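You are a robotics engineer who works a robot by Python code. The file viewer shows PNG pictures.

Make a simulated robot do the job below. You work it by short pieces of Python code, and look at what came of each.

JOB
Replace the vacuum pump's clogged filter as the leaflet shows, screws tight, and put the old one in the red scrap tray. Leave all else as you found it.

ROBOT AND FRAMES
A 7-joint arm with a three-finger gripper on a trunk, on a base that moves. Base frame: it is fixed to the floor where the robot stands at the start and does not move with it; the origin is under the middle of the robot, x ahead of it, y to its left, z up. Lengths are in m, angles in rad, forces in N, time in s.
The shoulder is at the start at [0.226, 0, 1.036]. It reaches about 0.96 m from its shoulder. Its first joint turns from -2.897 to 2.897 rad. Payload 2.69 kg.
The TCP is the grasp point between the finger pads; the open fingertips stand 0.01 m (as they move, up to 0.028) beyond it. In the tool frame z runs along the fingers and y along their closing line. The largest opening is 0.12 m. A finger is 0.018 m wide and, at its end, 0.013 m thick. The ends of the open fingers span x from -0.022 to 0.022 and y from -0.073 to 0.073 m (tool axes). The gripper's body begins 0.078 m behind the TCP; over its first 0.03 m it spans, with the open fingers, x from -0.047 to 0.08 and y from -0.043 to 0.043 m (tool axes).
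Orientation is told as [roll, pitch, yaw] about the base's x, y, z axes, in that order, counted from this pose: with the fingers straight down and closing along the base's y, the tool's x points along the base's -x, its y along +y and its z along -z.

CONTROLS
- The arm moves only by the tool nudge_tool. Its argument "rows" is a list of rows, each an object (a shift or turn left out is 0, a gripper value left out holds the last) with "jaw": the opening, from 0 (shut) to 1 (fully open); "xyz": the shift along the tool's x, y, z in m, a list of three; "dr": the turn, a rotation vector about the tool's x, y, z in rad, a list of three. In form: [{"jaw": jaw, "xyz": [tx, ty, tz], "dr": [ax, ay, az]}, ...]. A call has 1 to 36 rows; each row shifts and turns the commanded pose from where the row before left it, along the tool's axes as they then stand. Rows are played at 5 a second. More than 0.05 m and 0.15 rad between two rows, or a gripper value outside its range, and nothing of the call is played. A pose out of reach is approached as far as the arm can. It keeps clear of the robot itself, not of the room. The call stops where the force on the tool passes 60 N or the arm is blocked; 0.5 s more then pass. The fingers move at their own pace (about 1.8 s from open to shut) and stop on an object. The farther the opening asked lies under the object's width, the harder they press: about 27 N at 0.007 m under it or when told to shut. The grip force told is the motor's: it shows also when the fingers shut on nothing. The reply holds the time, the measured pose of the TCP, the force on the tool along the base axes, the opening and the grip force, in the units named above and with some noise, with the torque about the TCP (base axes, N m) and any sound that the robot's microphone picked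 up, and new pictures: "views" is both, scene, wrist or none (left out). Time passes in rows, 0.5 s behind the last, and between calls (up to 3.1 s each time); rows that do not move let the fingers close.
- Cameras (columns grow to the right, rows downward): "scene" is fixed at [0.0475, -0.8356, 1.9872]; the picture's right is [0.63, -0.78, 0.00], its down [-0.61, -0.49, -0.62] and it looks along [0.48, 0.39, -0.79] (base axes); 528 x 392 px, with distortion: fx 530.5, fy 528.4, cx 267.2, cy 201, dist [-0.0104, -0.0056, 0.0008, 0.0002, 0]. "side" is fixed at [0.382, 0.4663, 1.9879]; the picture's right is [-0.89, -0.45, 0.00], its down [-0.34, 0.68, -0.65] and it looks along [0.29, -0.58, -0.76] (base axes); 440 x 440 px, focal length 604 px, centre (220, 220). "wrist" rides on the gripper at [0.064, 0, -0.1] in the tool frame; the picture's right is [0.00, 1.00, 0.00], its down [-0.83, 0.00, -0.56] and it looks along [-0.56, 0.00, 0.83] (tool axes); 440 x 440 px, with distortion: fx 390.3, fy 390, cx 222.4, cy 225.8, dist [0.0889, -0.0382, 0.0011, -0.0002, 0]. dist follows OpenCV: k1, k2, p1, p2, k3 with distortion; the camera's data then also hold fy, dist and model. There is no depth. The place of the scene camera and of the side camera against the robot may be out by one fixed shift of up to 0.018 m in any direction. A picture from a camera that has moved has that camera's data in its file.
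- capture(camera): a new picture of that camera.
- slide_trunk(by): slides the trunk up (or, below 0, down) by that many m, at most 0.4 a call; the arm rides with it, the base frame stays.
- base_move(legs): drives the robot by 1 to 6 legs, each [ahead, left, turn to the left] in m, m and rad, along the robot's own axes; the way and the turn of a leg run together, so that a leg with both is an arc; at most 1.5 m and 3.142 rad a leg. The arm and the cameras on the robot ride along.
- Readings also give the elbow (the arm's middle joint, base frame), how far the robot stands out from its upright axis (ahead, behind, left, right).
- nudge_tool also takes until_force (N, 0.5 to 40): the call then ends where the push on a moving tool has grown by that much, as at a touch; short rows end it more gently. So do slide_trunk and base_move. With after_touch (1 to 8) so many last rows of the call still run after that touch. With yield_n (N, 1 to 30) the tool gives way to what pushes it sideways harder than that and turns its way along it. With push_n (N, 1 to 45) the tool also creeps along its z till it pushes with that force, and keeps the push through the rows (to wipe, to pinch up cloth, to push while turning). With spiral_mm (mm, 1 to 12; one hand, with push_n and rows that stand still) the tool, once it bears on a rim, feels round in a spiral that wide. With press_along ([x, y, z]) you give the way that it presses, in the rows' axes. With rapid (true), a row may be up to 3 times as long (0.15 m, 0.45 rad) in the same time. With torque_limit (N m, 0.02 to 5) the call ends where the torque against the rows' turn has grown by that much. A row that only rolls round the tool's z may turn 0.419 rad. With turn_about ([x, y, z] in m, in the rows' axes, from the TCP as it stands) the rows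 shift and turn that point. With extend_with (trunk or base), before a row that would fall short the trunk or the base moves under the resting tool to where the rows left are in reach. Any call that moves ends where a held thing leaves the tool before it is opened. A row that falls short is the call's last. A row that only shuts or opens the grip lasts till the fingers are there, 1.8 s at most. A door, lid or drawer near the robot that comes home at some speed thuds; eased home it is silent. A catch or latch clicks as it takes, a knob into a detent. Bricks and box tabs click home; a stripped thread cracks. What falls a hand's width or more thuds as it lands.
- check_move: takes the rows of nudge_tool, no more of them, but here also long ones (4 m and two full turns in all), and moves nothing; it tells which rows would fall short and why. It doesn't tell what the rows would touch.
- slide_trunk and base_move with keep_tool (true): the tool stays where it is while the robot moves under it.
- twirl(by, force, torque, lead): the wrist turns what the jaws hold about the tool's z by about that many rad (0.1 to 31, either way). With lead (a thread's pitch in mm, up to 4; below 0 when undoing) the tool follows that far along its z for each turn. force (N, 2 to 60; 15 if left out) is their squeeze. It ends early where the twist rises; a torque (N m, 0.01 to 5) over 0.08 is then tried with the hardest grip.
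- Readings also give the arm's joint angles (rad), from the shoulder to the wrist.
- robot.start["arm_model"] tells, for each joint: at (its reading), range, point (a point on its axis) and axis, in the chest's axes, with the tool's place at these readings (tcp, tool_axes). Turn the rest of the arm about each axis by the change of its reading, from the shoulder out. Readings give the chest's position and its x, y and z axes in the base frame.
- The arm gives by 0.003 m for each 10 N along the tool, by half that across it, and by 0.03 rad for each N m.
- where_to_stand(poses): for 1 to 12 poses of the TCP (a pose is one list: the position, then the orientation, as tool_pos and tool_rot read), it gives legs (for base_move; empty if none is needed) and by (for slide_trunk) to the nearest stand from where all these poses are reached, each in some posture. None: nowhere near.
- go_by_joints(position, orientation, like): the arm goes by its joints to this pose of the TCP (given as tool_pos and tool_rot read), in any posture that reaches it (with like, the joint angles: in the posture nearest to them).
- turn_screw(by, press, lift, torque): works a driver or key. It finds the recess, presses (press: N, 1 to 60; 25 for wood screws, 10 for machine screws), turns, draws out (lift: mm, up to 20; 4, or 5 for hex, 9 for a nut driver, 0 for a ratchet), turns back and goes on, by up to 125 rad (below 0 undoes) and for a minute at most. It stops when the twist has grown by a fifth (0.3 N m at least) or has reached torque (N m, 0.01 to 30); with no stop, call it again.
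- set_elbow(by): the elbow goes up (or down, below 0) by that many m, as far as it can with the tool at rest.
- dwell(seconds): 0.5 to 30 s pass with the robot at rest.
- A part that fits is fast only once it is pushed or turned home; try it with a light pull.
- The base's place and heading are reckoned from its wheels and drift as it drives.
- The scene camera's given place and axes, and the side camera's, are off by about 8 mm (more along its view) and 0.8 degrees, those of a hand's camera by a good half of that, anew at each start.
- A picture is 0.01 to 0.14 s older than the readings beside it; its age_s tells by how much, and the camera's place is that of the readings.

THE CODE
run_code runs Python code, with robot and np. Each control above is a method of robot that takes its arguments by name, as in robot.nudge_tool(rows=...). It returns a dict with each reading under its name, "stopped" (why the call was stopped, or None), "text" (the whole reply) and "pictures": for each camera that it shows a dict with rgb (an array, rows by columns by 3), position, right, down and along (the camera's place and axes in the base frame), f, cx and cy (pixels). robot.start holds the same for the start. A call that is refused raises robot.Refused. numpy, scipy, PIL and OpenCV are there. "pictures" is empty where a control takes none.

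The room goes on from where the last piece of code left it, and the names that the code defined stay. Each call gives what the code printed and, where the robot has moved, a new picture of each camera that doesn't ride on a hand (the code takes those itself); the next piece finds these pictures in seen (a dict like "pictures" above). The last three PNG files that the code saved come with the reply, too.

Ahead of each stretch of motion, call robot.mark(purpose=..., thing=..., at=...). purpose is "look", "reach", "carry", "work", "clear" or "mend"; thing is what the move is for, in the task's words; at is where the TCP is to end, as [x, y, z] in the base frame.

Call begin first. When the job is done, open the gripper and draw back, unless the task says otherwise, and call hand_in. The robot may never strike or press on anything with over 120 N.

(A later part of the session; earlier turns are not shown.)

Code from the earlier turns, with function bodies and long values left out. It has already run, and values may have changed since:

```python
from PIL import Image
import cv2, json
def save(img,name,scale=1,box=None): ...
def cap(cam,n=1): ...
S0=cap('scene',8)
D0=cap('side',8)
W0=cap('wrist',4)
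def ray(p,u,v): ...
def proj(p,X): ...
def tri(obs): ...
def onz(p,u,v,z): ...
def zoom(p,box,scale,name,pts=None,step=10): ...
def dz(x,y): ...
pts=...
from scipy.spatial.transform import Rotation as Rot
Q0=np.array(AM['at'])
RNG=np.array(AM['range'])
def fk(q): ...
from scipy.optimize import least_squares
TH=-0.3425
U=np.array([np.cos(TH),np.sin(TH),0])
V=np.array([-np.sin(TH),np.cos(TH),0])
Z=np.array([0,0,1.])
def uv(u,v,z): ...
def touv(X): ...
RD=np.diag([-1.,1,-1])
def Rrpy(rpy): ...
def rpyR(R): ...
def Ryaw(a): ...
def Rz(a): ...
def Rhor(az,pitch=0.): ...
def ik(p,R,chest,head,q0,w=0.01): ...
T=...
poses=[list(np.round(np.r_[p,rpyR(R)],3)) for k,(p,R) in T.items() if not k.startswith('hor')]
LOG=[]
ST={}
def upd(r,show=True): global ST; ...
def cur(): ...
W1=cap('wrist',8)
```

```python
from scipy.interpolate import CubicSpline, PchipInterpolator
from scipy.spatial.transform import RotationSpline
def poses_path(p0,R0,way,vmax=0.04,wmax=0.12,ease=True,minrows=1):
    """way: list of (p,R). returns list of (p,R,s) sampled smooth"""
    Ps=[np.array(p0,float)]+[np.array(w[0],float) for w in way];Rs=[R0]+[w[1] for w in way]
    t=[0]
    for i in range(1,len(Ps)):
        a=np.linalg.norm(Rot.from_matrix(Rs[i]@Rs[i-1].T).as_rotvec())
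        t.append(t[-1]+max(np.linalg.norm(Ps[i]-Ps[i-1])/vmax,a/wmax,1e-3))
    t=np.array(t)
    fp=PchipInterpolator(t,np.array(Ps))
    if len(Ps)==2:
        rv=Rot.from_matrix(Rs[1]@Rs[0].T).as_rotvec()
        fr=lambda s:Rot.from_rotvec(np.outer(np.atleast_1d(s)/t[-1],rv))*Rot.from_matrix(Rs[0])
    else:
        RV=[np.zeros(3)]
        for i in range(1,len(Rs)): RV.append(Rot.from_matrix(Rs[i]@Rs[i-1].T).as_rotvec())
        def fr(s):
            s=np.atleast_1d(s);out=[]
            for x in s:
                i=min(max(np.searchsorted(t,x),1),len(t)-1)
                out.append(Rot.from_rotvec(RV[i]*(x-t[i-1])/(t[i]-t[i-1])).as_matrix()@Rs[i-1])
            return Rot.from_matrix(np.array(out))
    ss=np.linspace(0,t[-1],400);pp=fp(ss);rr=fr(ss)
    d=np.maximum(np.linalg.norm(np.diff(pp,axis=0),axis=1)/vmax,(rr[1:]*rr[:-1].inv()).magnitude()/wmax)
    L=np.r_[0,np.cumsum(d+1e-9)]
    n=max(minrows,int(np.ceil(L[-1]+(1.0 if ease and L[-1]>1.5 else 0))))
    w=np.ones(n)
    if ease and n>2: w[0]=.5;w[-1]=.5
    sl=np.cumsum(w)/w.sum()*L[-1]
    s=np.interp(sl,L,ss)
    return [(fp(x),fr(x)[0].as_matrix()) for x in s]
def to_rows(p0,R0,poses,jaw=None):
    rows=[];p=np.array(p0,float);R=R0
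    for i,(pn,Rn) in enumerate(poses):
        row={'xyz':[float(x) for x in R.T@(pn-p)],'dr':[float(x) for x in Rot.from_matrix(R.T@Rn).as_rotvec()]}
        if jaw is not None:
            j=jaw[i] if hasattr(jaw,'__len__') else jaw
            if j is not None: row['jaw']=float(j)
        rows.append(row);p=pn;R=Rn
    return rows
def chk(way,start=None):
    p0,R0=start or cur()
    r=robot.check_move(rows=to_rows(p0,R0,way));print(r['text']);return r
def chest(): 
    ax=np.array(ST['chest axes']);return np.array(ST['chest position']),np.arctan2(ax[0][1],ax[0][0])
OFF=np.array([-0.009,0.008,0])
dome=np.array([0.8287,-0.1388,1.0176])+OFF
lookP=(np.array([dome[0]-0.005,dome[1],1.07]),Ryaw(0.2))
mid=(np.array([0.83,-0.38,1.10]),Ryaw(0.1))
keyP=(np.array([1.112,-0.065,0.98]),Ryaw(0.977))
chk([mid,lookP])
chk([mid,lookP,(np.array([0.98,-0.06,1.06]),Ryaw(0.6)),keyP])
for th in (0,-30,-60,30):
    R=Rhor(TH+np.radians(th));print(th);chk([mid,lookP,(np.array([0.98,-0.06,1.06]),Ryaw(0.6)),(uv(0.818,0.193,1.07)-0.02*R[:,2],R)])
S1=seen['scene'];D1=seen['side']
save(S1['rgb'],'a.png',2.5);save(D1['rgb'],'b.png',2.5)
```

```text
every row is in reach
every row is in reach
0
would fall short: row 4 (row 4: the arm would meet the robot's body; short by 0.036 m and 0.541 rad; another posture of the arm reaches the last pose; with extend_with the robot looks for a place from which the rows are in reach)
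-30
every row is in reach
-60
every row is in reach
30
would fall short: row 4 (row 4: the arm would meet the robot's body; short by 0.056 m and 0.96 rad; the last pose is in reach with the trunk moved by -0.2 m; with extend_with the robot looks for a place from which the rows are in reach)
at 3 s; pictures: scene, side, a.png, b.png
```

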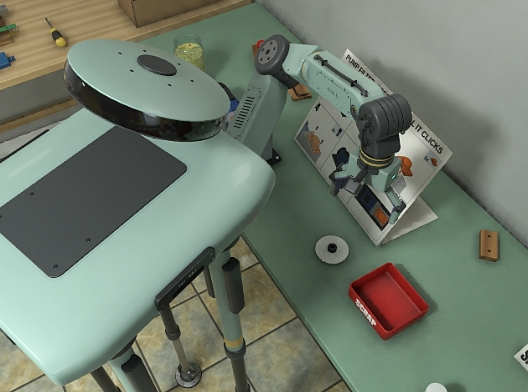

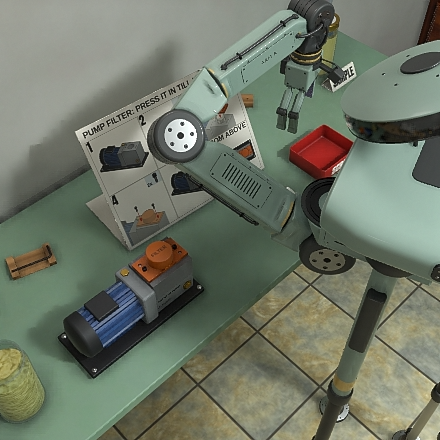

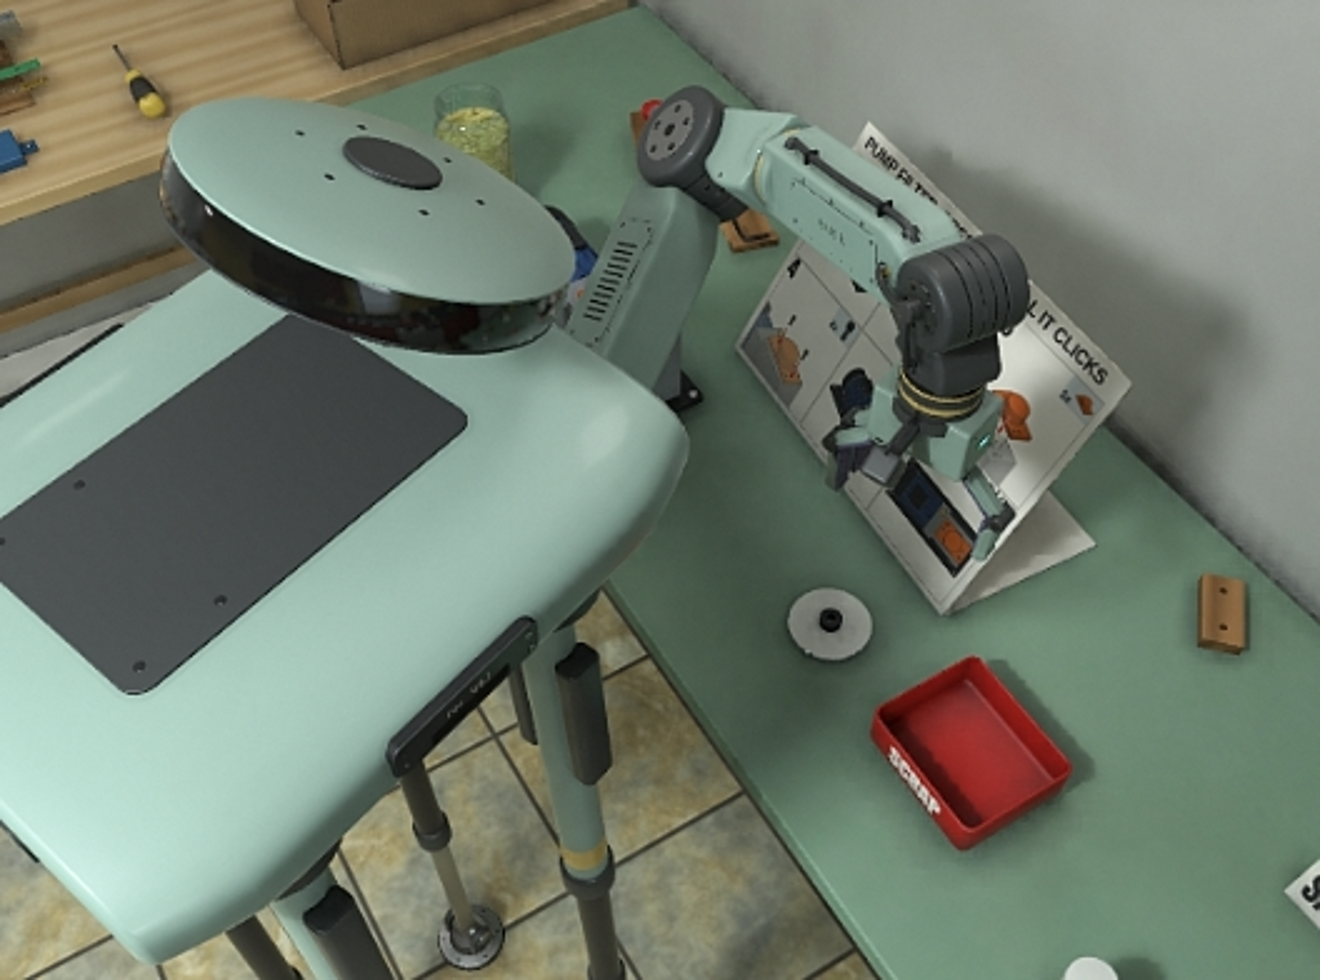

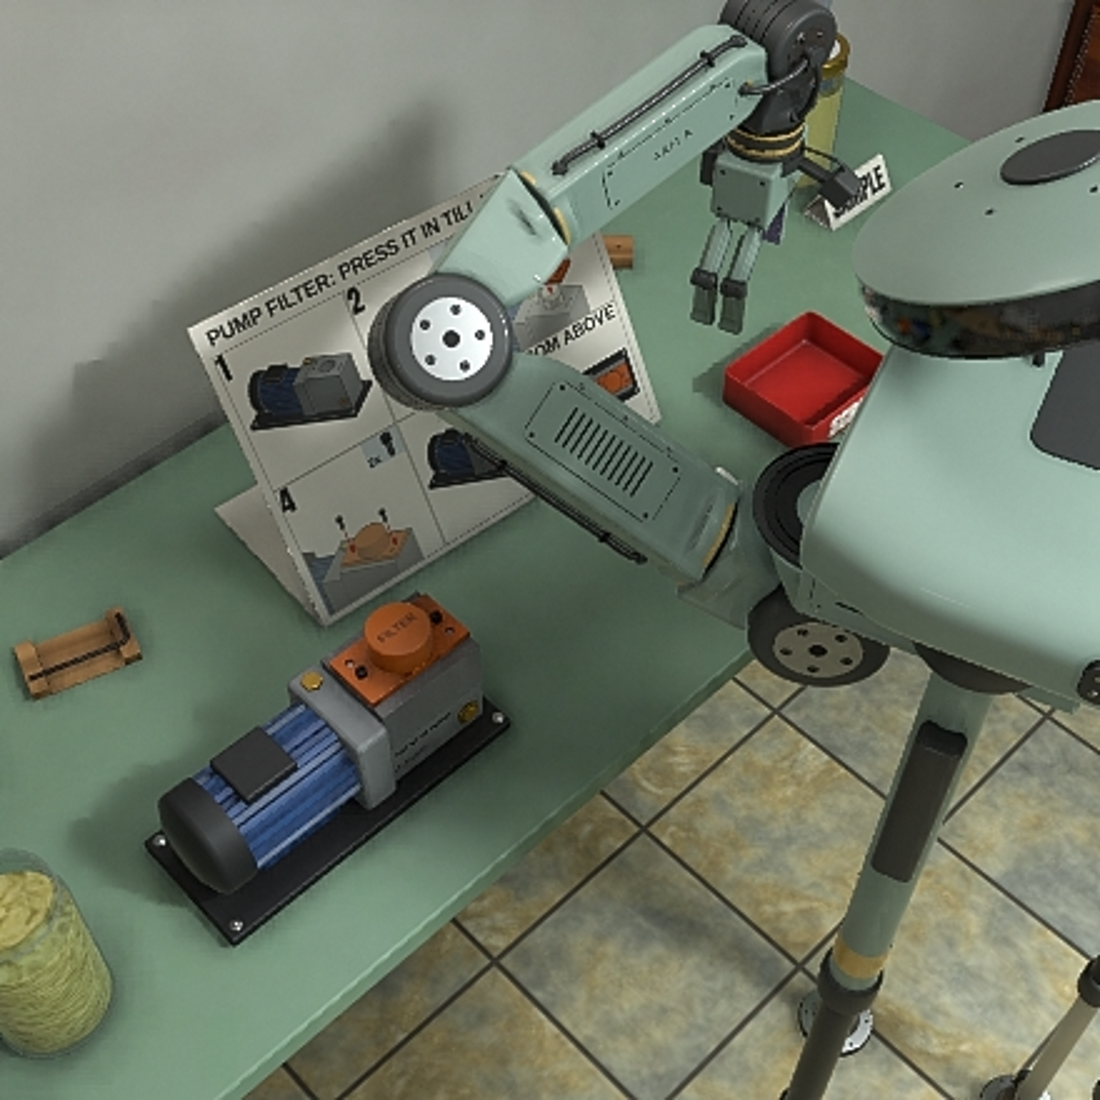

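```python
CMD=[None]
def go(way,jaw=None,vmax=0.04,wmax=0.12,start=None,extra=0,show=True,ease=True,minrows=1,**kw):
    p0,R0=start or cur()
    ps=poses_path(p0,R0,way,vmax,wmax,ease,minrows)
    if callable(jaw): jaw=[jaw((i+1)/len(ps)) for i in range(len(ps))]
    rows=to_rows(p0,R0,ps,jaw)+[{}]*extra
    assert len(rows)<=36,len(rows)
    r=upd(robot.nudge_tool(rows=rows,**kw),False)
    CMD[0]=ps[-1]
    if show: brief(r); print('  err',np.round((np.array(r['tool_pos'])-ps[-1][0])*1000,1),'mm',np.round(Rot.from_matrix(Rrpy(r['tool_rot'])@ps[-1][1].T).as_rotvec(),4),len(rows),'rows')
    return r
KN={'stopped','text','clock','tool_pos','tool_rot','wrist_force','ft_torque','gripper_width','grasp_force','joint angles','elbow','trunk travel left (down, up)','robot x, y, heading','stands out','chest position','chest axes','pictures'}
def brief(r):
    print('t',r['clock'],'pos',r['tool_pos'],'rot',r['tool_rot'],'F',r['wrist_force'],'T',r['ft_torque'],'w',r['gripper_width'],'g',r['grasp_force'])
    print('  q',r['joint angles'],'elbow',r['elbow'],'chest',r['chest position'],'stopped',r['stopped'],{k:v for k,v in r.items() if k not in KN})
robot.mark(purpose='reach',thing='hex key',at=[1.112,-0.065,0.91])
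r=go([mid,lookP])
W2=cap('wrist',8)
save(W2['rgb'],'a.png',3)
```

```text
t 6.3 pos [0.8157, -0.133, 1.0689] rot [-0.002, 0.001, 0.2] F [-0.6, 0.2, 0.0] T [0.04, 0.02, 0.0] w 0.1201 g 0.1
  q [-1.672, 1.913, 0.976, 2.061, -2.182, -1.883, -0.791] elbow [0.5208, 0.0331, 1.1751] chest [0.4261, -0.3016, 1.0353] stopped None {"joints allow a turn about the tool's z of": [3.84, -0.175]}
  err [ 1.  -2.2 -1.1] mm [-0.0022  0.0006  0.    ] 14 rows
at 6 s; pictures: scene, side, a.png
```

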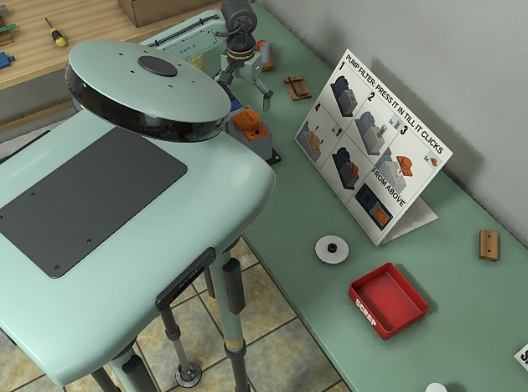

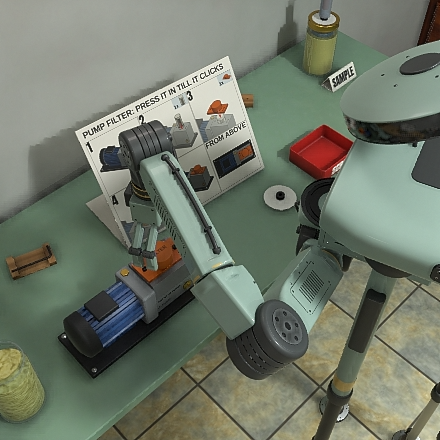

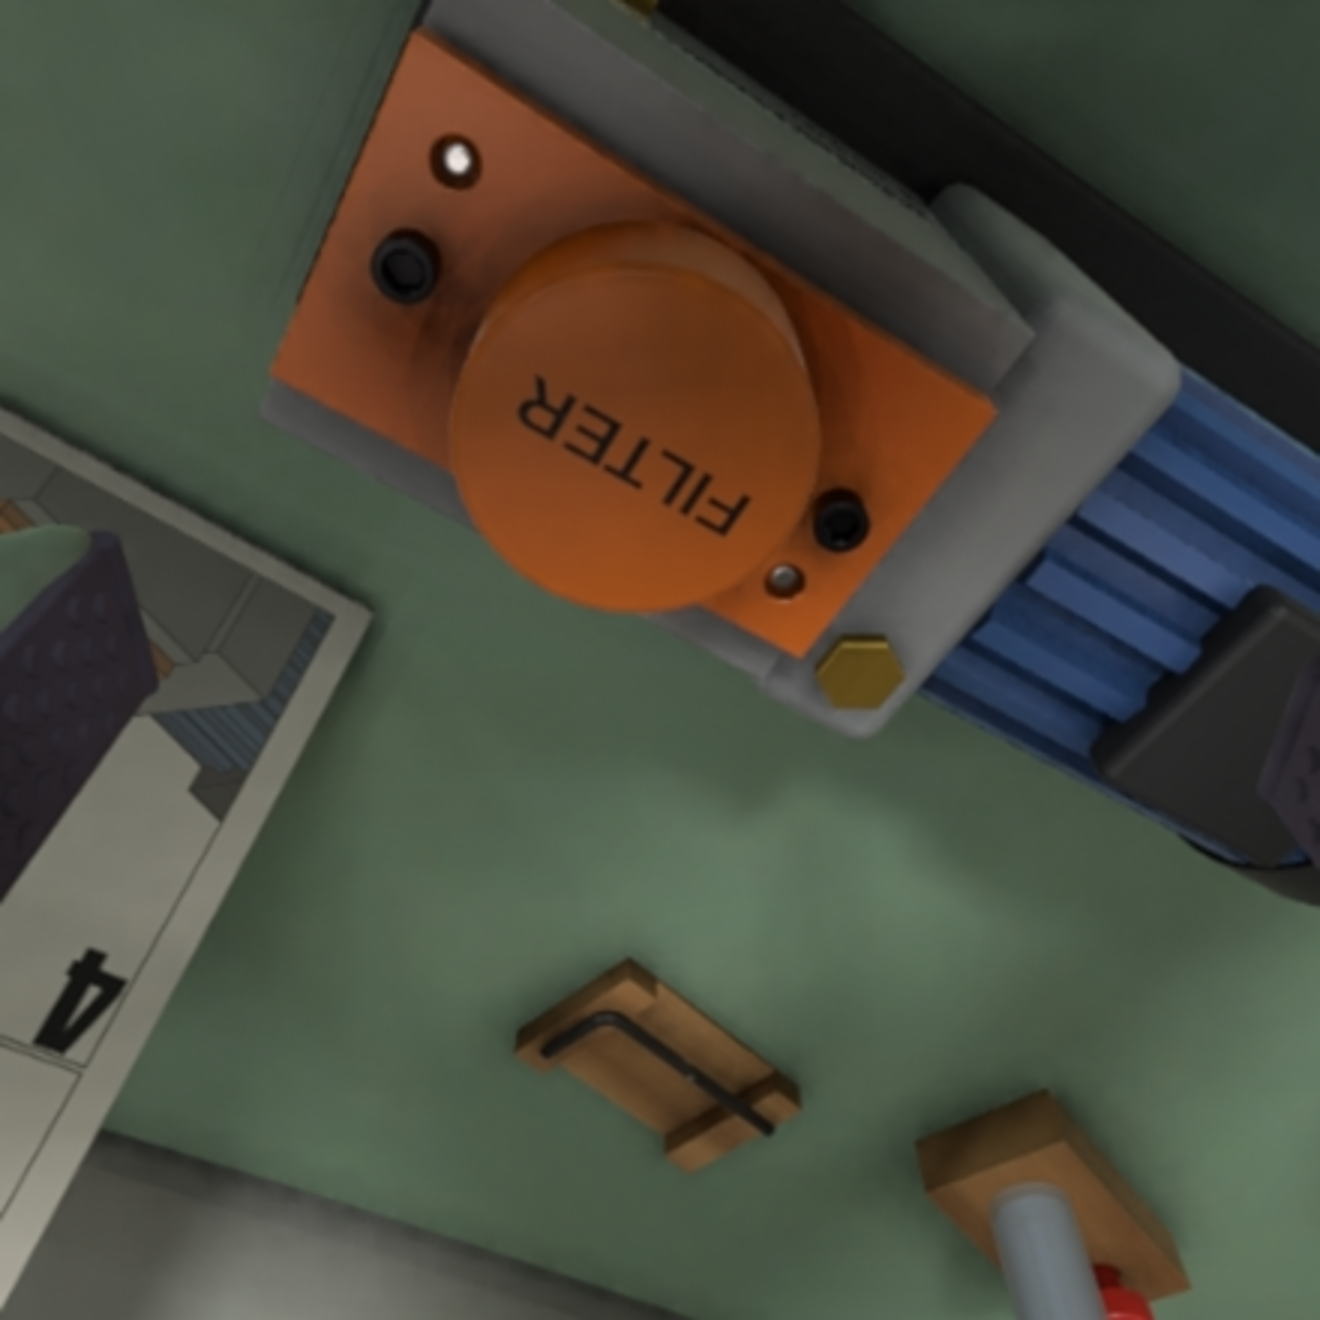

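```python
W2=cap('wrist',24)
def capf(cam,n=8):
    ims=[]
    for i in range(n):
        p=robot.capture(camera=cam)['pictures'][cam]; ims.append(p['rgb'].astype(np.float32))
    p=dict(p); p['f32']=np.mean(ims,0); p['rgb']=np.clip(p['f32']+0.5,0,255).astype(np.uint8)
    return p
W2=capf('wrist',24)
def gain(p,g,gam=1.): return np.clip(255*(np.clip(p['f32']*g/255,0,1))**gam,0,255).astype(np.uint8)
def rect(p,c,half,res,ax=(np.array([1.,0,0]),np.array([0,1.,0])),g=1,gam=1):
    """top view of plane through c; picture right=ax[0], up=ax[1]"""
    n=int(2*half/res); a=(np.arange(n)-(n-1)/2)*res
    A,B=np.meshgrid(a,-a)
    X=np.array(c)+A[...,None]*ax[0]+B[...,None]*ax[1]
    uvv=proj(p,X.reshape(-1,3)).reshape(n,n,2).astype(np.float32)
    src=p['f32'] if 'f32' in p else p['rgb'].astype(np.float32)
    o=cv2.remap(src,uvv[...,0],uvv[...,1],cv2.INTER_CUBIC)
    return np.clip(255*np.clip(o*g/255,0,1)**gam,0,255).astype(np.uint8)
a=zoom(gain(W2,5),(115,68,155,108),16,None,step=5);b=zoom(gain(W2,5),(260,153,300,193),16,None,step=5)
Image.fromarray(np.hstack([np.array(a),np.array(b)])).save('a.png')
zoom(gain(W2,1.6),(165,310,275,400),11,'b.png')
def w3(x,y): return ((x+.5)/3-.5,(y+.5)/3-.5)
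for n,(wp,sp,dp) in {'screw R':(w3(404,270),(256.7,131.7),dz(1396,215)),'pin R':(w3(456,160),(251.6,135),dz(1440,262)),'corner nearR':(w3(417,30),(250,140.5),dz(1503,262)),
   'corner nearL':(w3(996,411),(230.3,116.5),dz(1196,490)),'corner farR':(w3(271,372),(268.3,131.7),dz(1362,140)),'plug':(w3(860,677),(246,107.5),dz(998,420)),'key long end':(w3(772,1131),(288.2,76.7),(11.3,270.8)),
   'key short end':(w3(545,1052),(307.5,93.5),(46.3,244.7)),'leaflet BL':(w3(373,614),(293.3,138.5),(129.8,251))}.items():
    X,e=tri([(S0,*sp),(D0,*dp)]);print(n,X,onz(W2,*wp,X[2])-X)
print(W2['position'],W2['right'],W2['down'],W2['along'])
```

```text
screw R [ 0.8153 -0.1766  0.9963] [-0.0101  0.0035  0.    ]
pin R [ 0.7999 -0.1714  0.9921] [-0.0097  0.0035  0.    ]
corner nearR [ 0.7849 -0.1795  0.9897] [-0.0087  0.0049  0.    ]
corner nearL [ 0.818  -0.0809  0.9932] [-0.0092 -0.0013  0.    ]
corner farR [ 0.838  -0.1976  0.9916] [-0.0119  0.005   0.    ]
plug [ 0.8799 -0.083   0.9828] [-0.0129 -0.0018  0.    ]
key long end [ 1.1535 -0.0238  0.8896] [-0.0241 -0.0038  0.    ]
key short end [ 1.1298 -0.1193  0.8872] [-0.0244  0.001   0.    ]
leaflet BL [ 0.9539 -0.1979  0.875 ] [-0.0134  0.0038  0.    ]
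[ 0.7534 -0.1455  1.1687] [-0.2024  0.9793 -0.0002] [0.8149 0.1685 0.5546] [ 0.5431  0.1121 -0.8322]
at 6 s; pictures: a.png, b.png
```

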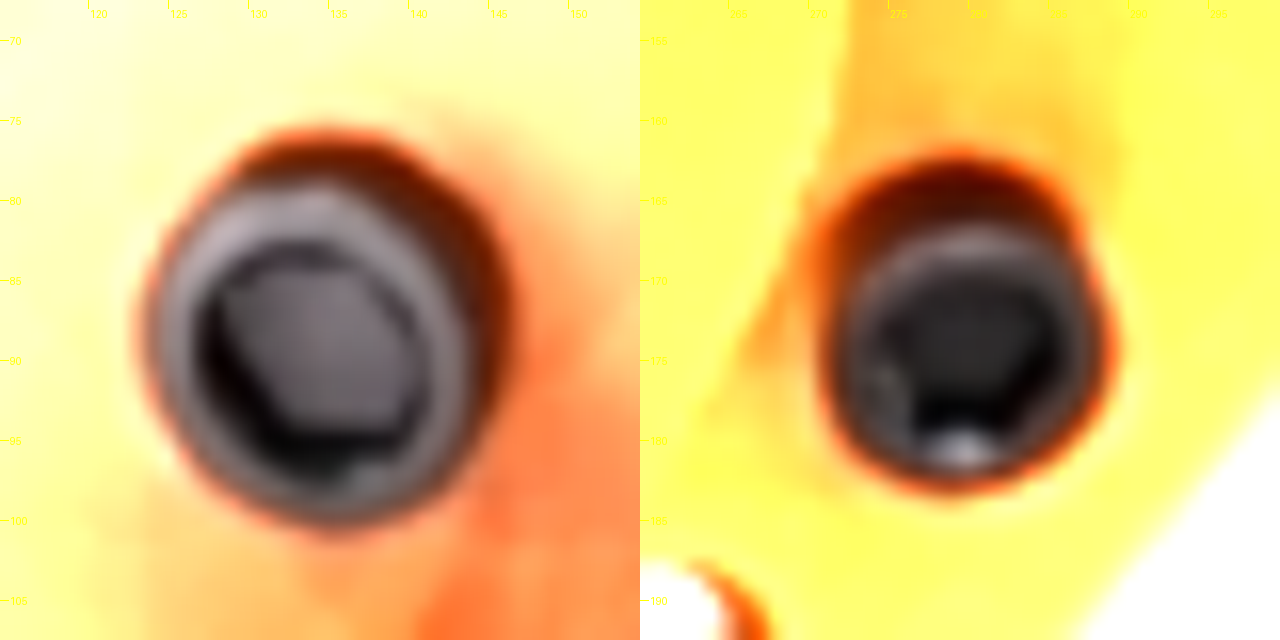

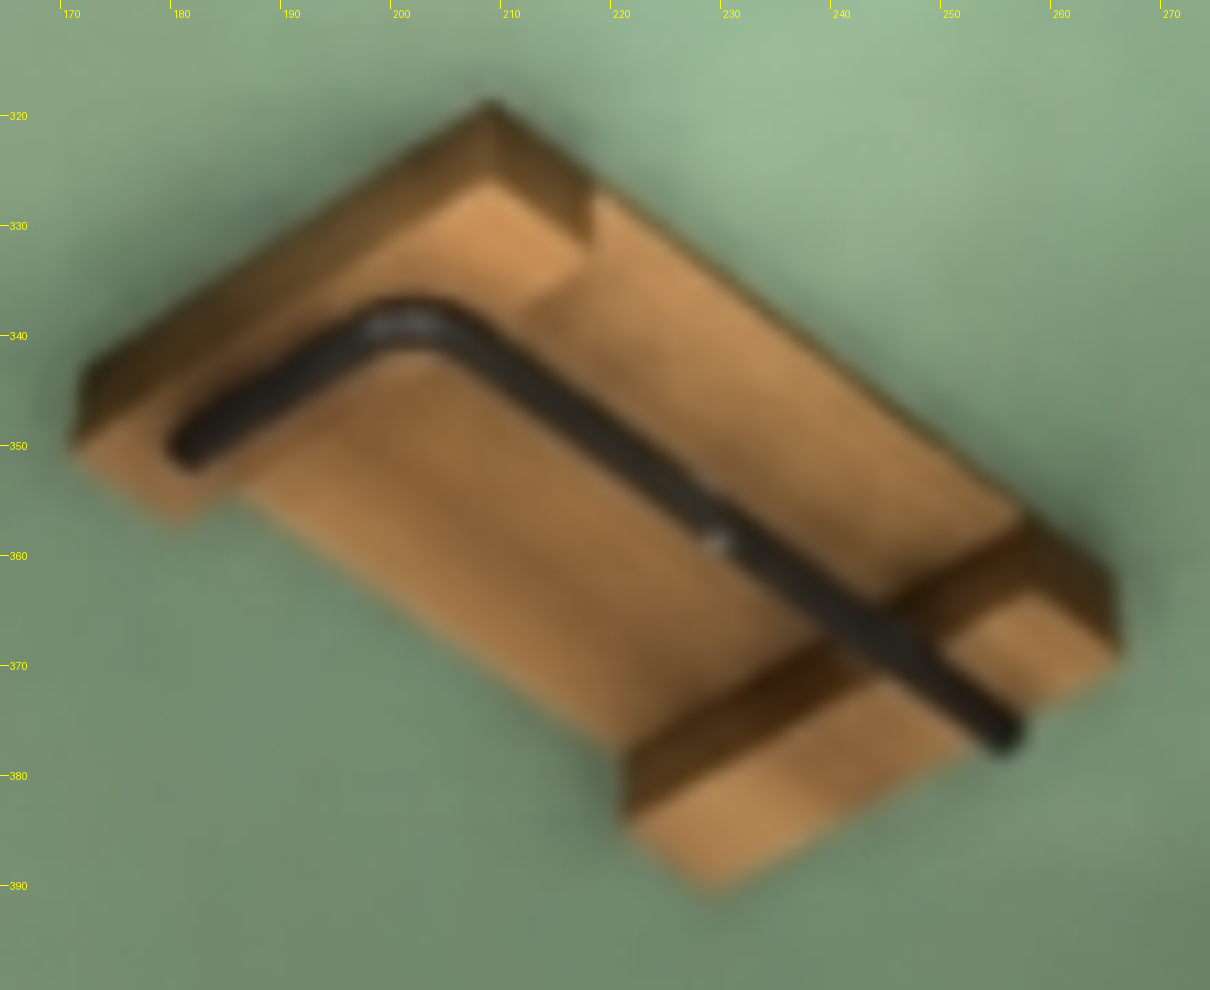

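```python
import copy
def corr(p,dx):
    q=dict(p);Rr=Rot.from_rotvec(dx[3:6]).as_matrix()
    q['position']=np.array(p['position'])+dx[:3]
    for k in('right','down','along'): q[k]=Rr@np.array(p[k])
    return q
def toolR(p,st): return Rrpy(st['tool_rot'])
def corrw(p,Rt,dx):
    return corr(p,np.r_[Rt@dx[:3],Rt@dx[3:6]])
CAM={'S':(S0,None),'D':(D0,None),'W0':(W0,Rrpy(robot.start['tool_rot'])),'W1':(W1,Rrpy(LOG[0]['tool_rot'])),'W2':(W2,Rrpy(LOG[1]['tool_rot']))}
def w2(x,y): return ((x+.5)/2-.5,(y+.5)/2-.5)
OBS={k:{'S':a,'D':b} for k,(a,b) in pts.items() if k not in('filter top','dome top','tray c1','tray c2','tray c3','tray c4','key bend')}
OBS['screw R']['W2']=(133.8,89.7);OBS['pin R']['W2']=w3(456,160);OBS['cover corner near R']['W2']=w3(417,30);OBS['cover corner near L']['W2']=w3(996,411);OBS['cover corner far R']['W2']=w3(271,372)
OBS['brass plug']['W2']=w3(860,677);OBS['key long end']['W2']=(256.3,376.7);OBS['key short end']['W2']=(180.7,350.5);OBS['leaflet BL']['W2']=w3(373,614)
OBS['screw L']={'D':dz(1155,388),'W2':(279.7,175.2)};OBS['pin L']={'D':dz(1120,364),'W2':w3(785,580)}
OBS['lid knob']['W1']=w2(609,121);OBS['lid knob']['W0']=w2(24,656);OBS['leaflet BR']['W1']=w2(406,299)
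OBS['base rivet near right']['W0']=w2(570,712);OBS['rivet far right']={'S':(276.7,157),'W0':w2(506,803)}
OBS['block h1']={'S':(488.8,235.5),'W1':(25,310)}
OBS['leaf back']={'S':(438,217),'W1':w2(279,581)}
OBS['rest c1']={'S':(292.3,98.5),'D':(56,260.5),'W2':(209,326)}
def bundle(OBS,CAM,verbose=True):
    names=list(OBS);X0=np.array([tri([(CAM[c][0],*o) for c,o in OBS[n].items()])[0] for n in names])
    def cams(x):
        out={}
        for c,(p,Rt) in CAM.items():
            if c=='S': out[c]=corr(p,np.r_[x[0:3]+x[18:21],x[3:6]])
            elif c=='D': out[c]=corr(p,np.r_[x[6:9]+x[18:21],x[9:12]])
            else:
                out[c]=corrw(p,Rt,x[12:18])
                if c=='W0': out[c]=corr(out[c],np.r_[x[21:23],0,0,0,0])
        return out
    sig=np.r_[[.005]*3,[.009]*3,[.005]*3,[.009]*3,[.0025]*3,[.005]*3,[.009]*3,[.005]*2]
    def f(x):
        C=cams(x);X=x[23:].reshape(-1,3);r=[x[:23]/sig]
        for i,n in enumerate(names):
            for c,o in OBS[n].items(): r.append((proj(C[c],X[i])[0]-np.array(o))/(0.5 if c in'SD' else 1.0))
        return np.concatenate(r)
    s=least_squares(f,np.r_[np.zeros(23),X0.ravel()],x_scale=1e-3,loss='soft_l1')
    C=cams(s.x);X=dict(zip(names,s.x[23:].reshape(-1,3)))
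    if verbose:
        print('cam',s.x[:23],'cost',s.cost)
        for n in names: print(n,X[n],{c:np.round(proj(C[c],X[n])[0]-o,1).tolist() for c,o in OBS[n].items()})
    return C,X,s.x[:23]
C,X,cx=bundle(OBS,CAM)
a=rect(corr(W2,np.zeros(6)),onz(W2,133.8,89.7,0.986),0.008,0.000025,g=5);b=rect(W2,onz(W2,279.7,175.2,0.986),0.008,0.000025,g=7)
Image.fromarray(np.hstack([a,b])).save('a.png')
```

```text
cam [ 0.0053  0.008  -0.0032 -0.0012  0.0068  0.0012 -0.0025 -0.004   0.0004 -0.0015  0.0024 -0.0045 -0.0002 -0.001  -0.0006  0.0033 -0.0003 -0.0047
  0.0052  0.0039 -0.0136 -0.0006  0.0058] cost 8.983799186417698
base rivet near right [ 0.7522 -0.1745  0.8792] {'S': [0.0, -0.2], 'D': [0.0, 0.0], 'W0': [-0.1, -0.3]}
base rivet near left [0.8466 0.0897 0.8782] {'S': [0.2, -0.2], 'D': [0.1, 0.1]}
screw R [ 0.8083 -0.1757  0.989 ] {'S': [0.2, 0.1], 'D': [0.1, -0.2], 'W2': [0.3, 0.0]}
pin R [ 0.7926 -0.1701  0.9849] {'S': [-0.2, 0.3], 'D': [0.1, -0.2], 'W2': [0.1, 0.2]}
cover corner near R [ 0.778  -0.1773  0.9828] {'S': [-0.1, -0.3], 'D': [0.2, 0.5], 'W2': [-0.3, 0.1]}
cover corner far R [ 0.8302 -0.1958  0.9845] {'S': [-0.1, 0.1], 'D': [0.1, 0.0], 'W2': [-0.1, 0.2]}
cover corner near L [ 0.8117 -0.0804  0.9853] {'S': [0.1, -0.1], 'D': [0.0, 0.1], 'W2': [0.0, -0.1]}
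brass plug [ 0.8726 -0.0828  0.9745] {'S': [-0.0, 0.3], 'D': [-0.1, -0.2], 'W2': [0.2, -0.0]}
key long end [ 1.1425 -0.0244  0.8812] {'S': [-0.1, 0.4], 'D': [-0.0, -0.0], 'W2': [0.1, 0.3]}
key short end [ 1.1184 -0.1185  0.8796] {'S': [-0.0, 0.2], 'D': [0.1, 0.3], 'W2': [-0.4, 0.8]}
lid knob [ 0.7011 -0.5011  0.8803] {'S': [0.0, -0.1], 'D': [-0.1, -0.0], 'W1': [-0.2, -0.3], 'W0': [0.2, 0.0]}
leaflet TL [ 1.0824 -0.2555  1.1304] {'S': [0.0, -0.0], 'D': [0.0, 0.0]}
leaflet TR [ 0.9144 -0.6398  1.132 ] {'S': [-0.0, 0.0], 'D': [-0.0, -0.0]}
leaflet BL [ 0.9448 -0.1961  0.8694] {'S': [-0.1, -0.0], 'D': [-0.3, -0.3], 'W2': [0.1, -0.7]}
leaflet BR [ 0.7776 -0.5812  0.8716] {'S': [-0.1, -0.4], 'D': [-0.1, 0.1], 'W1': [-0.6, -0.3]}
block hole [ 0.9297 -0.8017  0.8851] {'S': [0.1, -0.1], 'D': [0.1, 0.1]}
screw L [ 0.8349 -0.1001  0.9895] {'D': [0.0, 0.0], 'W2': [-0.0, 0.1]}
pin L [ 0.8493 -0.1054  0.9846] {'D': [-0.1, -0.1], 'W2': [0.0, -0.1]}
rivet far right [ 0.8504 -0.2099  0.879 ] {'S': [0.0, 0.1], 'W0': [0.1, 0.1]}
block h1 [ 0.9698 -0.783   0.8838] {'S': [-0.0, 0.0], 'W1': [0.0, 0.0]}
leaf back [ 0.9524 -0.6564  0.8706] {'S': [-0.0, 0.1], 'W1': [0.1, 0.2]}
rest c1 [ 1.074  -0.0941  0.8772] {'S': [0.1, -0.1], 'D': [-0.0, -0.2], 'W2': [0.3, -0.4]}
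at 6 s; pictures: a.png
```

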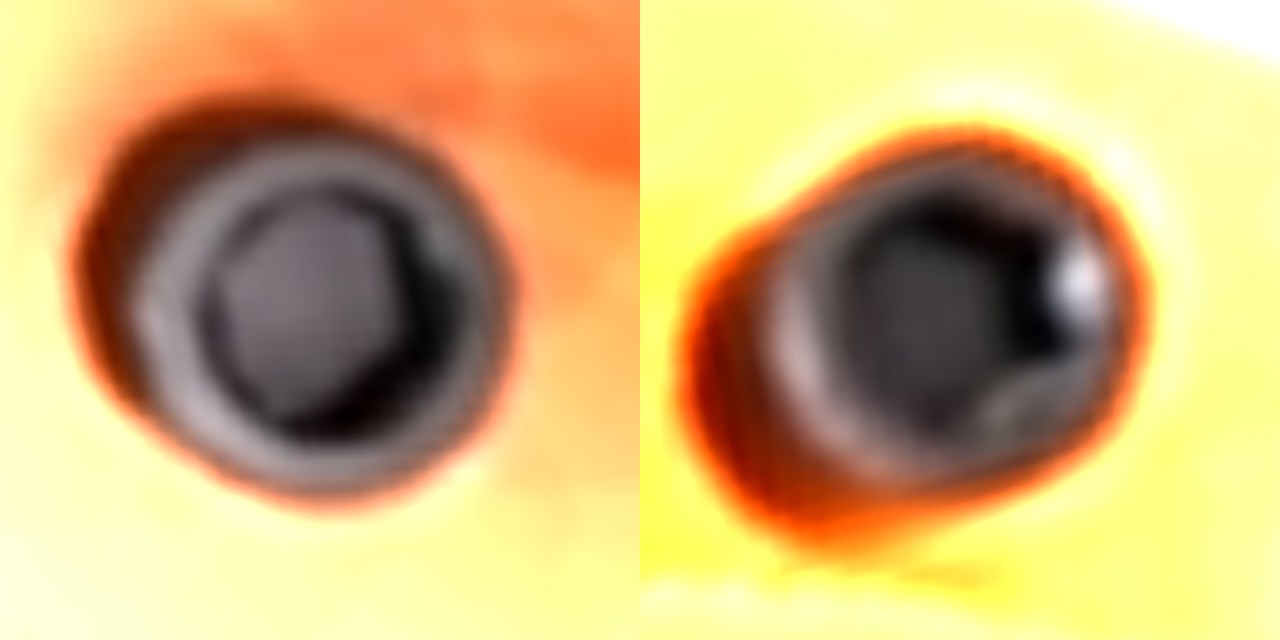

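```python
W2c=C['W2']
kt=onz(W2c,256.3,376.7,0.880);km=onz(W2c,212,343,0.880);ks=onz(W2c,180.7,350.5,0.880);ks2=onz(W2c,195,341,0.88)
dl=(kt-km)/np.linalg.norm(kt-km);print(kt,km,ks,dl,np.arctan2(dl[1],dl[0]),(ks-ks2)/np.linalg.norm(ks-ks2),(kt-ks)@dl)
yawk=np.arctan2(dl[1],dl[0])
g=kt-0.053*dl
pre=(np.array([g[0],g[1],0.945]),Ryaw(yawk))
way=[(np.array([0.98,-0.085,1.05]),Ryaw(0.65)),pre]
chk(way)
r=go(way,jaw=0.22)
W3=capf('wrist',12);R3=cur()[1]
save(gain(W3,1.4),'a.png',3)
```

```text
[ 1.1435 -0.0241  0.88  ] [ 1.0972 -0.0865  0.88  ] [ 1.1165 -0.1183  0.88  ] [0.5966 0.8025 0.    ] 0.9314962692671658 [ 0.8218 -0.5698  0.    ] 0.09171724485108758
every row is in reach
t 8.8 pos [1.11, -0.0634, 0.9479] rot [-0.003, 0.0, 0.934] F [-0.5, -0.4, 0.4] T [0.01, -0.02, -0.02] w 0.0264 g 0.0
  q [-0.96, 1.84, 1.567, 1.114, -1.813, -1.689, -1.1] elbow [0.7494, -0.0389, 1.1318] chest [0.4278, -0.3025, 1.0363] stopped None {"joints allow a turn about the tool's z of": [4.014, -1.92]}
  err [-1.9  3.2  2.9] mm [-0.0018 -0.0024  0.0025] 10 rows
at 9 s; pictures: scene, side, a.png
```

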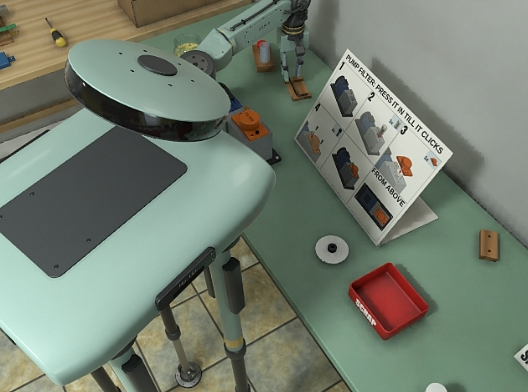

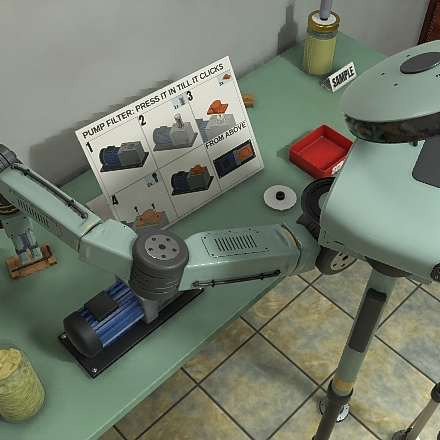

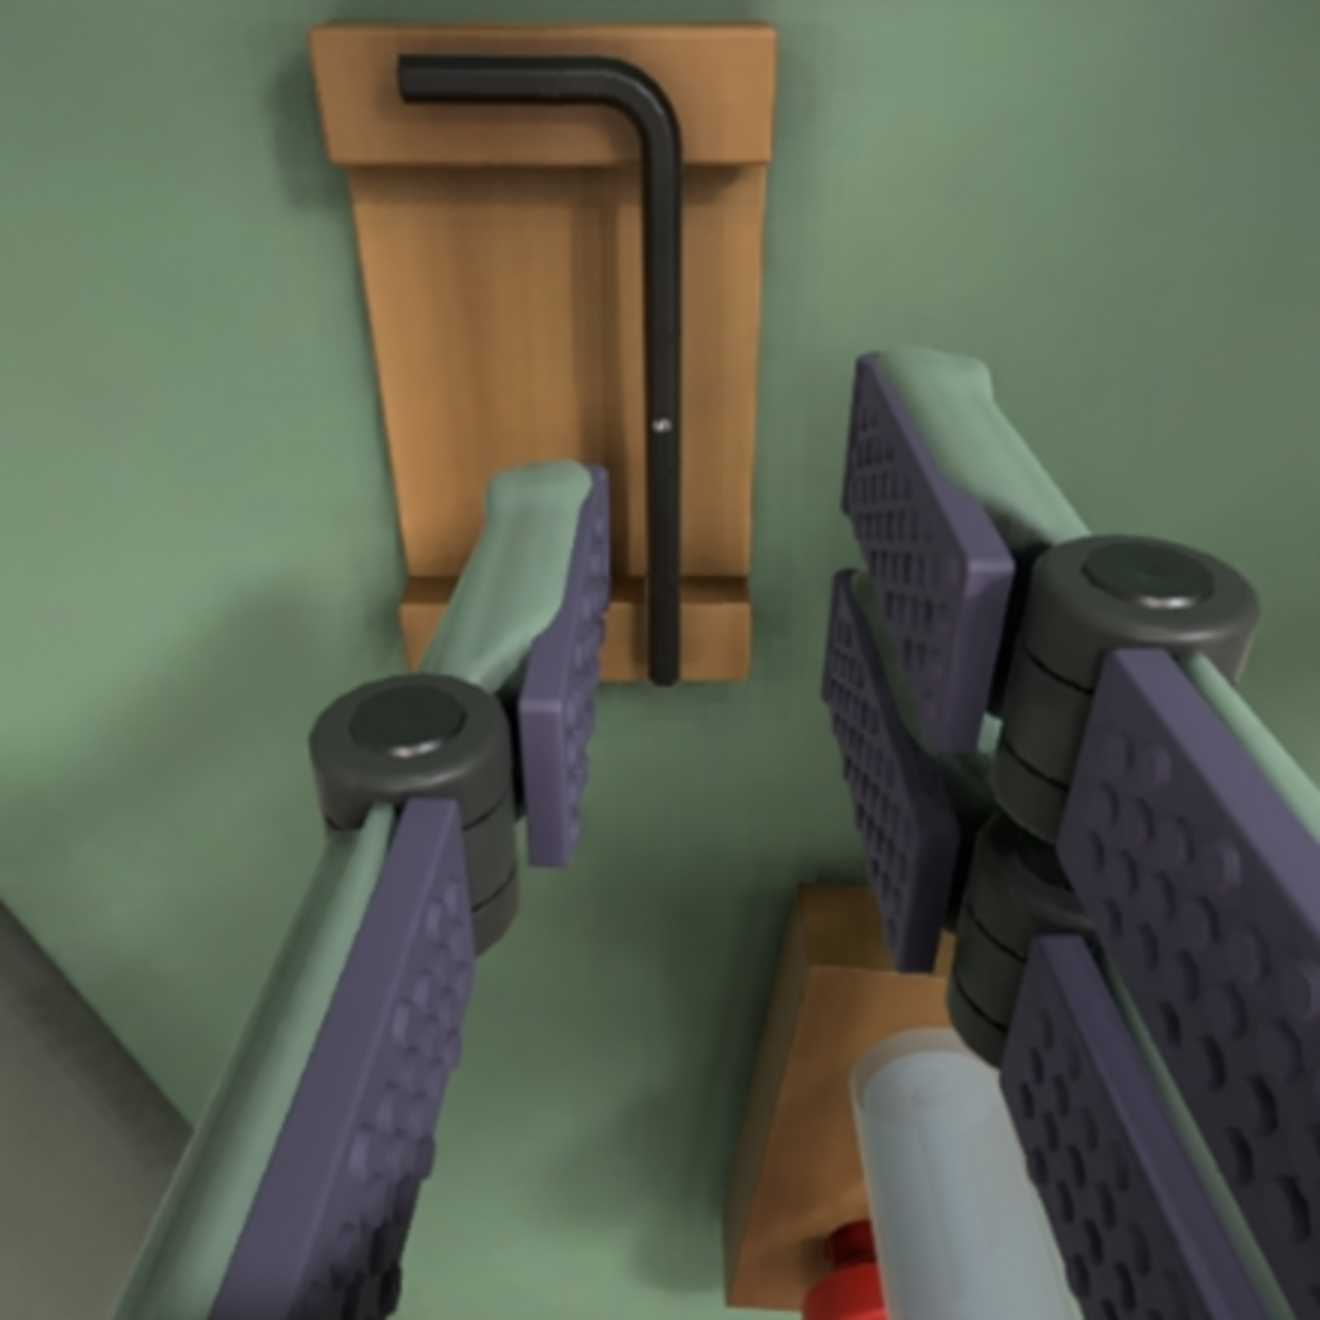

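```python
def toolcam(p,st):
    """camera in the tool frame"""
    Rt=Rrpy(st['tool_rot']);q=dict(p)
    q['position']=Rt.T@(np.array(p['position'])-np.array(st['tool_pos']))
    for k in('right','down','along'): q[k]=Rt.T@np.array(p[k])
    return q
for p,st in((W0,robot.start),(W1,LOG[0]),(W2,LOG[1]),(W3,LOG[2])):
    q=toolcam(p,st);print(q['position'],q['right'],q['down'],q['along'])
TC=toolcam(robot.start['pictures']['wrist'],robot.start)
def onx(p,u,v,x,ax=0):
    o,r=ray(p,u,v);return o+r*(x-o[ax])/r[ax]
for n,(px,x) in {'single tip +x':(w3(607,470),.009),'single root +x':(w3(562,700),.009),'single root -x':(w3(566,864),-.009),'pair tip +x':(w3(858,358),.022),'pair tip .004':(w3(843,510),.004),'pair2 tip -.004':(w3(836,573),-.004),'pair2 tip -.022':(w3(823,695),-.022),
   'pair root +x':(w3(968,566),.022),'pair root .004':(w3(933,750),.004),'pair2 root -.022':(w3(897,968),-.022),
   'open single +x':(w2(78,356),.009),'open single -x':(w2(105,457),-.009),'open pair -.004':(w2(874,438),-.004),'open pair -.022':(w2(840,527),-.022)}.items():
    print(n,onx(TC,*px,x))
CAM['W3']=(W3,R3)
OBS['key long end']['W3']=w3(664,683);OBS['key short end']['W3']=w3(400,78);OBS['rest c1']['W3']=w3(776,28)
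OBS['rest c2']={'W2':(170.8,350.7),'W3':w3(311,29),'D':(47.5,241.8)}
OBS['rest c3']={'W2':(267,369),'W3':w3(750,679),'D':(12.3,277)}
OBS['mark5']={'W2':(229.7,358.8),'W3':w3(662,425)}
C,X,cx=bundle(OBS,CAM)
zoom(gain(W3,3),(125,10,240,60),11,'a.png');zoom(gain(W3,3),(195,130,250,235),11,'b.png')
```

```text
[ 0.0648 -0.0006 -0.1005] [ 0.0038  1.     -0.0002] [-0.8308  0.003  -0.5564] [-0.5563  0.0022  0.8308]
[ 0.0649  0.0012 -0.1007] [0.0045 1.     0.0014] [-0.8305  0.0046 -0.5571] [-0.5571  0.0015  0.8304]
[ 0.0636 -0.0001 -0.0997] [ 0.0038  1.     -0.0018] [-0.8316  0.0021 -0.5554] [-0.5554  0.0036  0.8316]
[ 0.0631 -0.0002 -0.0998] [ 0.0031  0.9999 -0.0012] [-0.8316  0.0019 -0.5555] [-0.5554  0.0028  0.8316]
single tip +x [ 0.009  -0.0075  0.0263]
single root +x [ 0.009  -0.0093 -0.0205]
single root -x [-0.009  -0.0097 -0.0208]
pair tip +x [0.022  0.0204 0.0269]
pair tip .004 [0.004  0.0203 0.0263]
pair2 tip -.004 [-0.004   0.0201  0.0254]
pair2 tip -.022 [-0.022   0.0199  0.0253]
pair root +x [ 0.022   0.0224 -0.021 ]
pair root .004 [ 0.004   0.0222 -0.0206]
pair2 root -.022 [-0.022   0.0218 -0.0212]
open single +x [ 0.009  -0.0568  0.0091]
open single -x [-0.009  -0.0566  0.008 ]
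open pair -.004 [-0.004   0.0682  0.0067]
open pair -.022 [-0.022   0.0677  0.0063]
cam [ 0.0046  0.0065 -0.0032  0.0003  0.0077  0.0017 -0.0017 -0.004   0.0003 -0.0026  0.0044 -0.0059  0.0008 -0.0025 -0.0006  0.0029  0.0003 -0.005
  0.0073  0.0028 -0.0153  0.      0.0054] cost 11.228167232841018
base rivet near right [ 0.7513 -0.1762  0.8794] {'S': [0.0, -0.2], 'D': [0.0, 0.0], 'W0': [-0.0, -0.2]}
base rivet near left [0.8454 0.0877 0.8789] {'S': [0.2, -0.2], 'D': [0.1, 0.1]}
screw R [ 0.8075 -0.1774  0.989 ] {'S': [0.2, 0.1], 'D': [0.1, -0.2], 'W2': [0.3, -0.0]}
pin R [ 0.7918 -0.1718  0.9849] {'S': [-0.2, 0.3], 'D': [0.0, -0.2], 'W2': [0.1, 0.1]}
cover corner near R [ 0.7772 -0.179   0.9828] {'S': [-0.1, -0.3], 'D': [0.2, 0.5], 'W2': [-0.3, 0.1]}
cover corner far R [ 0.8294 -0.1974  0.9844] {'S': [-0.1, 0.1], 'D': [0.0, 0.0], 'W2': [-0.1, 0.1]}
cover corner near L [ 0.8109 -0.0821  0.9854] {'S': [0.1, -0.2], 'D': [0.0, 0.1], 'W2': [-0.0, -0.1]}
brass plug [ 0.8717 -0.0845  0.9747] {'S': [-0.0, 0.2], 'D': [-0.2, -0.2], 'W2': [0.2, -0.1]}
key long end [ 1.141  -0.0263  0.8815] {'S': [0.0, 0.4], 'D': [-0.4, -0.1], 'W2': [-0.1, 0.4], 'W3': [0.2, -0.2]}
key short end [ 1.114  -0.1198  0.8818] {'S': [-0.6, 0.1], 'D': [0.6, 0.3], 'W2': [0.1, 0.5], 'W3': [-0.4, 0.1]}
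lid knob [ 0.6999 -0.5025  0.8806] {'S': [0.0, -0.1], 'D': [-0.1, -0.0], 'W1': [-0.1, -0.2], 'W0': [0.1, 0.0]}
leaflet TL [ 1.0812 -0.2571  1.1298] {'S': [0.0, -0.0], 'D': [0.0, 0.0]}
leaflet TR [ 0.9133 -0.6411  1.1315] {'S': [-0.0, 0.0], 'D': [-0.0, -0.0]}
leaflet BL [ 0.9434 -0.1977  0.8698] {'S': [-0.1, -0.1], 'D': [-0.4, -0.3], 'W2': [0.0, -0.9]}
leaflet BR [ 0.7761 -0.5824  0.8721] {'S': [-0.1, -0.3], 'D': [-0.1, 0.1], 'W1': [-0.5, -0.3]}
block hole [ 0.9275 -0.8023  0.8859] {'S': [0.1, -0.1], 'D': [0.1, 0.1]}
screw L [ 0.8341 -0.1018  0.9896] {'D': [0.0, 0.0], 'W2': [-0.0, 0.0]}
pin L [ 0.8483 -0.1071  0.9847] {'D': [-0.1, -0.1], 'W2': [0.0, -0.1]}
rivet far right [ 0.8492 -0.2115  0.8792] {'S': [0.0, 0.1], 'W0': [0.2, 0.2]}
block h1 [ 0.9676 -0.7837  0.8845] {'S': [0.0, -0.0], 'W1': [-0.0, -0.0]}
leaf back [ 0.9502 -0.6575  0.8715] {'S': [-0.0, 0.1], 'W1': [0.1, 0.2]}
rest c1 [ 1.0727 -0.0961  0.8772] {'S': [0.3, -0.0], 'D': [-0.2, -0.2], 'W2': [-0.1, -0.6], 'W3': [0.2, 0.1]}
rest c2 [ 1.1201 -0.1301  0.8784] {'W2': [0.4, 0.1], 'W3': [-0.1, 0.1], 'D': [0.3, 0.0]}
rest c3 [ 1.1302 -0.0159  0.8772] {'W2': [-0.1, 0.3], 'W3': [-0.0, -0.1], 'D': [0.0, 0.1]}
mark5 [ 1.1136 -0.0645  0.8833] {'W2': [-0.2, -0.1], 'W3': [0.0, 0.1]}
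at 9 s; pictures: a.png, b.png
```

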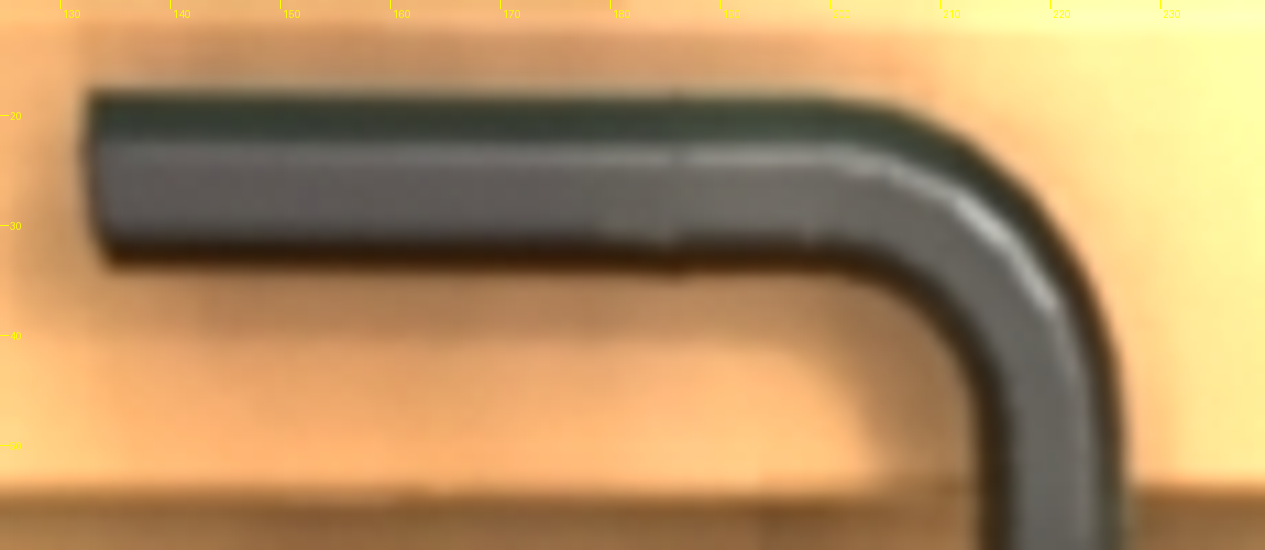

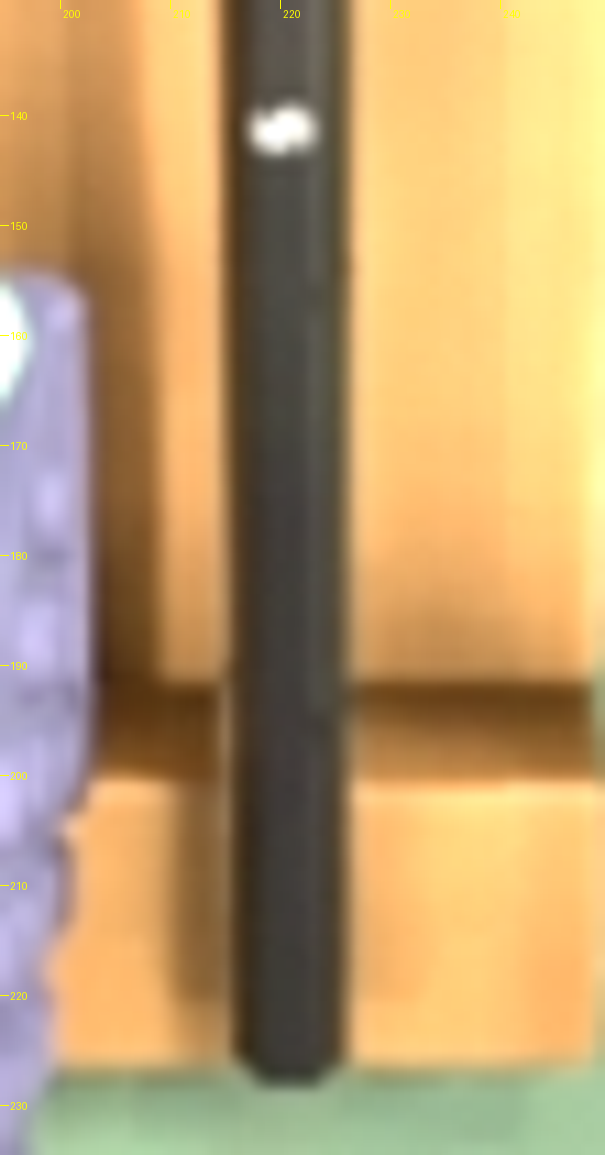

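```python
ps=np.array([robot.capture(camera='wrist')['pictures']['wrist']['position'] for i in range(6)]);print(ps)
print(robot.capture(camera='wrist')['taken'])
ch,hd=chest();CA=np.array(ST['chest axes']).T
t,Rq,_,_=fk(np.array(ST['joint angles']));print(CA@t+ch,ST['tool_pos'])
zoom(gain(W3,2),(155,145,215,295),8,'a.png');zoom(gain(W3,2),(265,105,345,330),6,'b.png')
zoom(gain(W2,3),(0,165,70,260),8,'c.png')
```

```text
[[ 1.0724 -0.1141  1.0477]
 [ 1.0724 -0.1141  1.0477]
 [ 1.0724 -0.1141  1.0477]
 [ 1.0724 -0.1141  1.0477]
 [ 1.0724 -0.1141  1.0477]
 [ 1.0724 -0.1141  1.0477]]

[ 1.1127 -0.0633  0.9486] [1.11, -0.0634, 0.9479]
at 9 s; pictures: a.png, b.png, c.png
```

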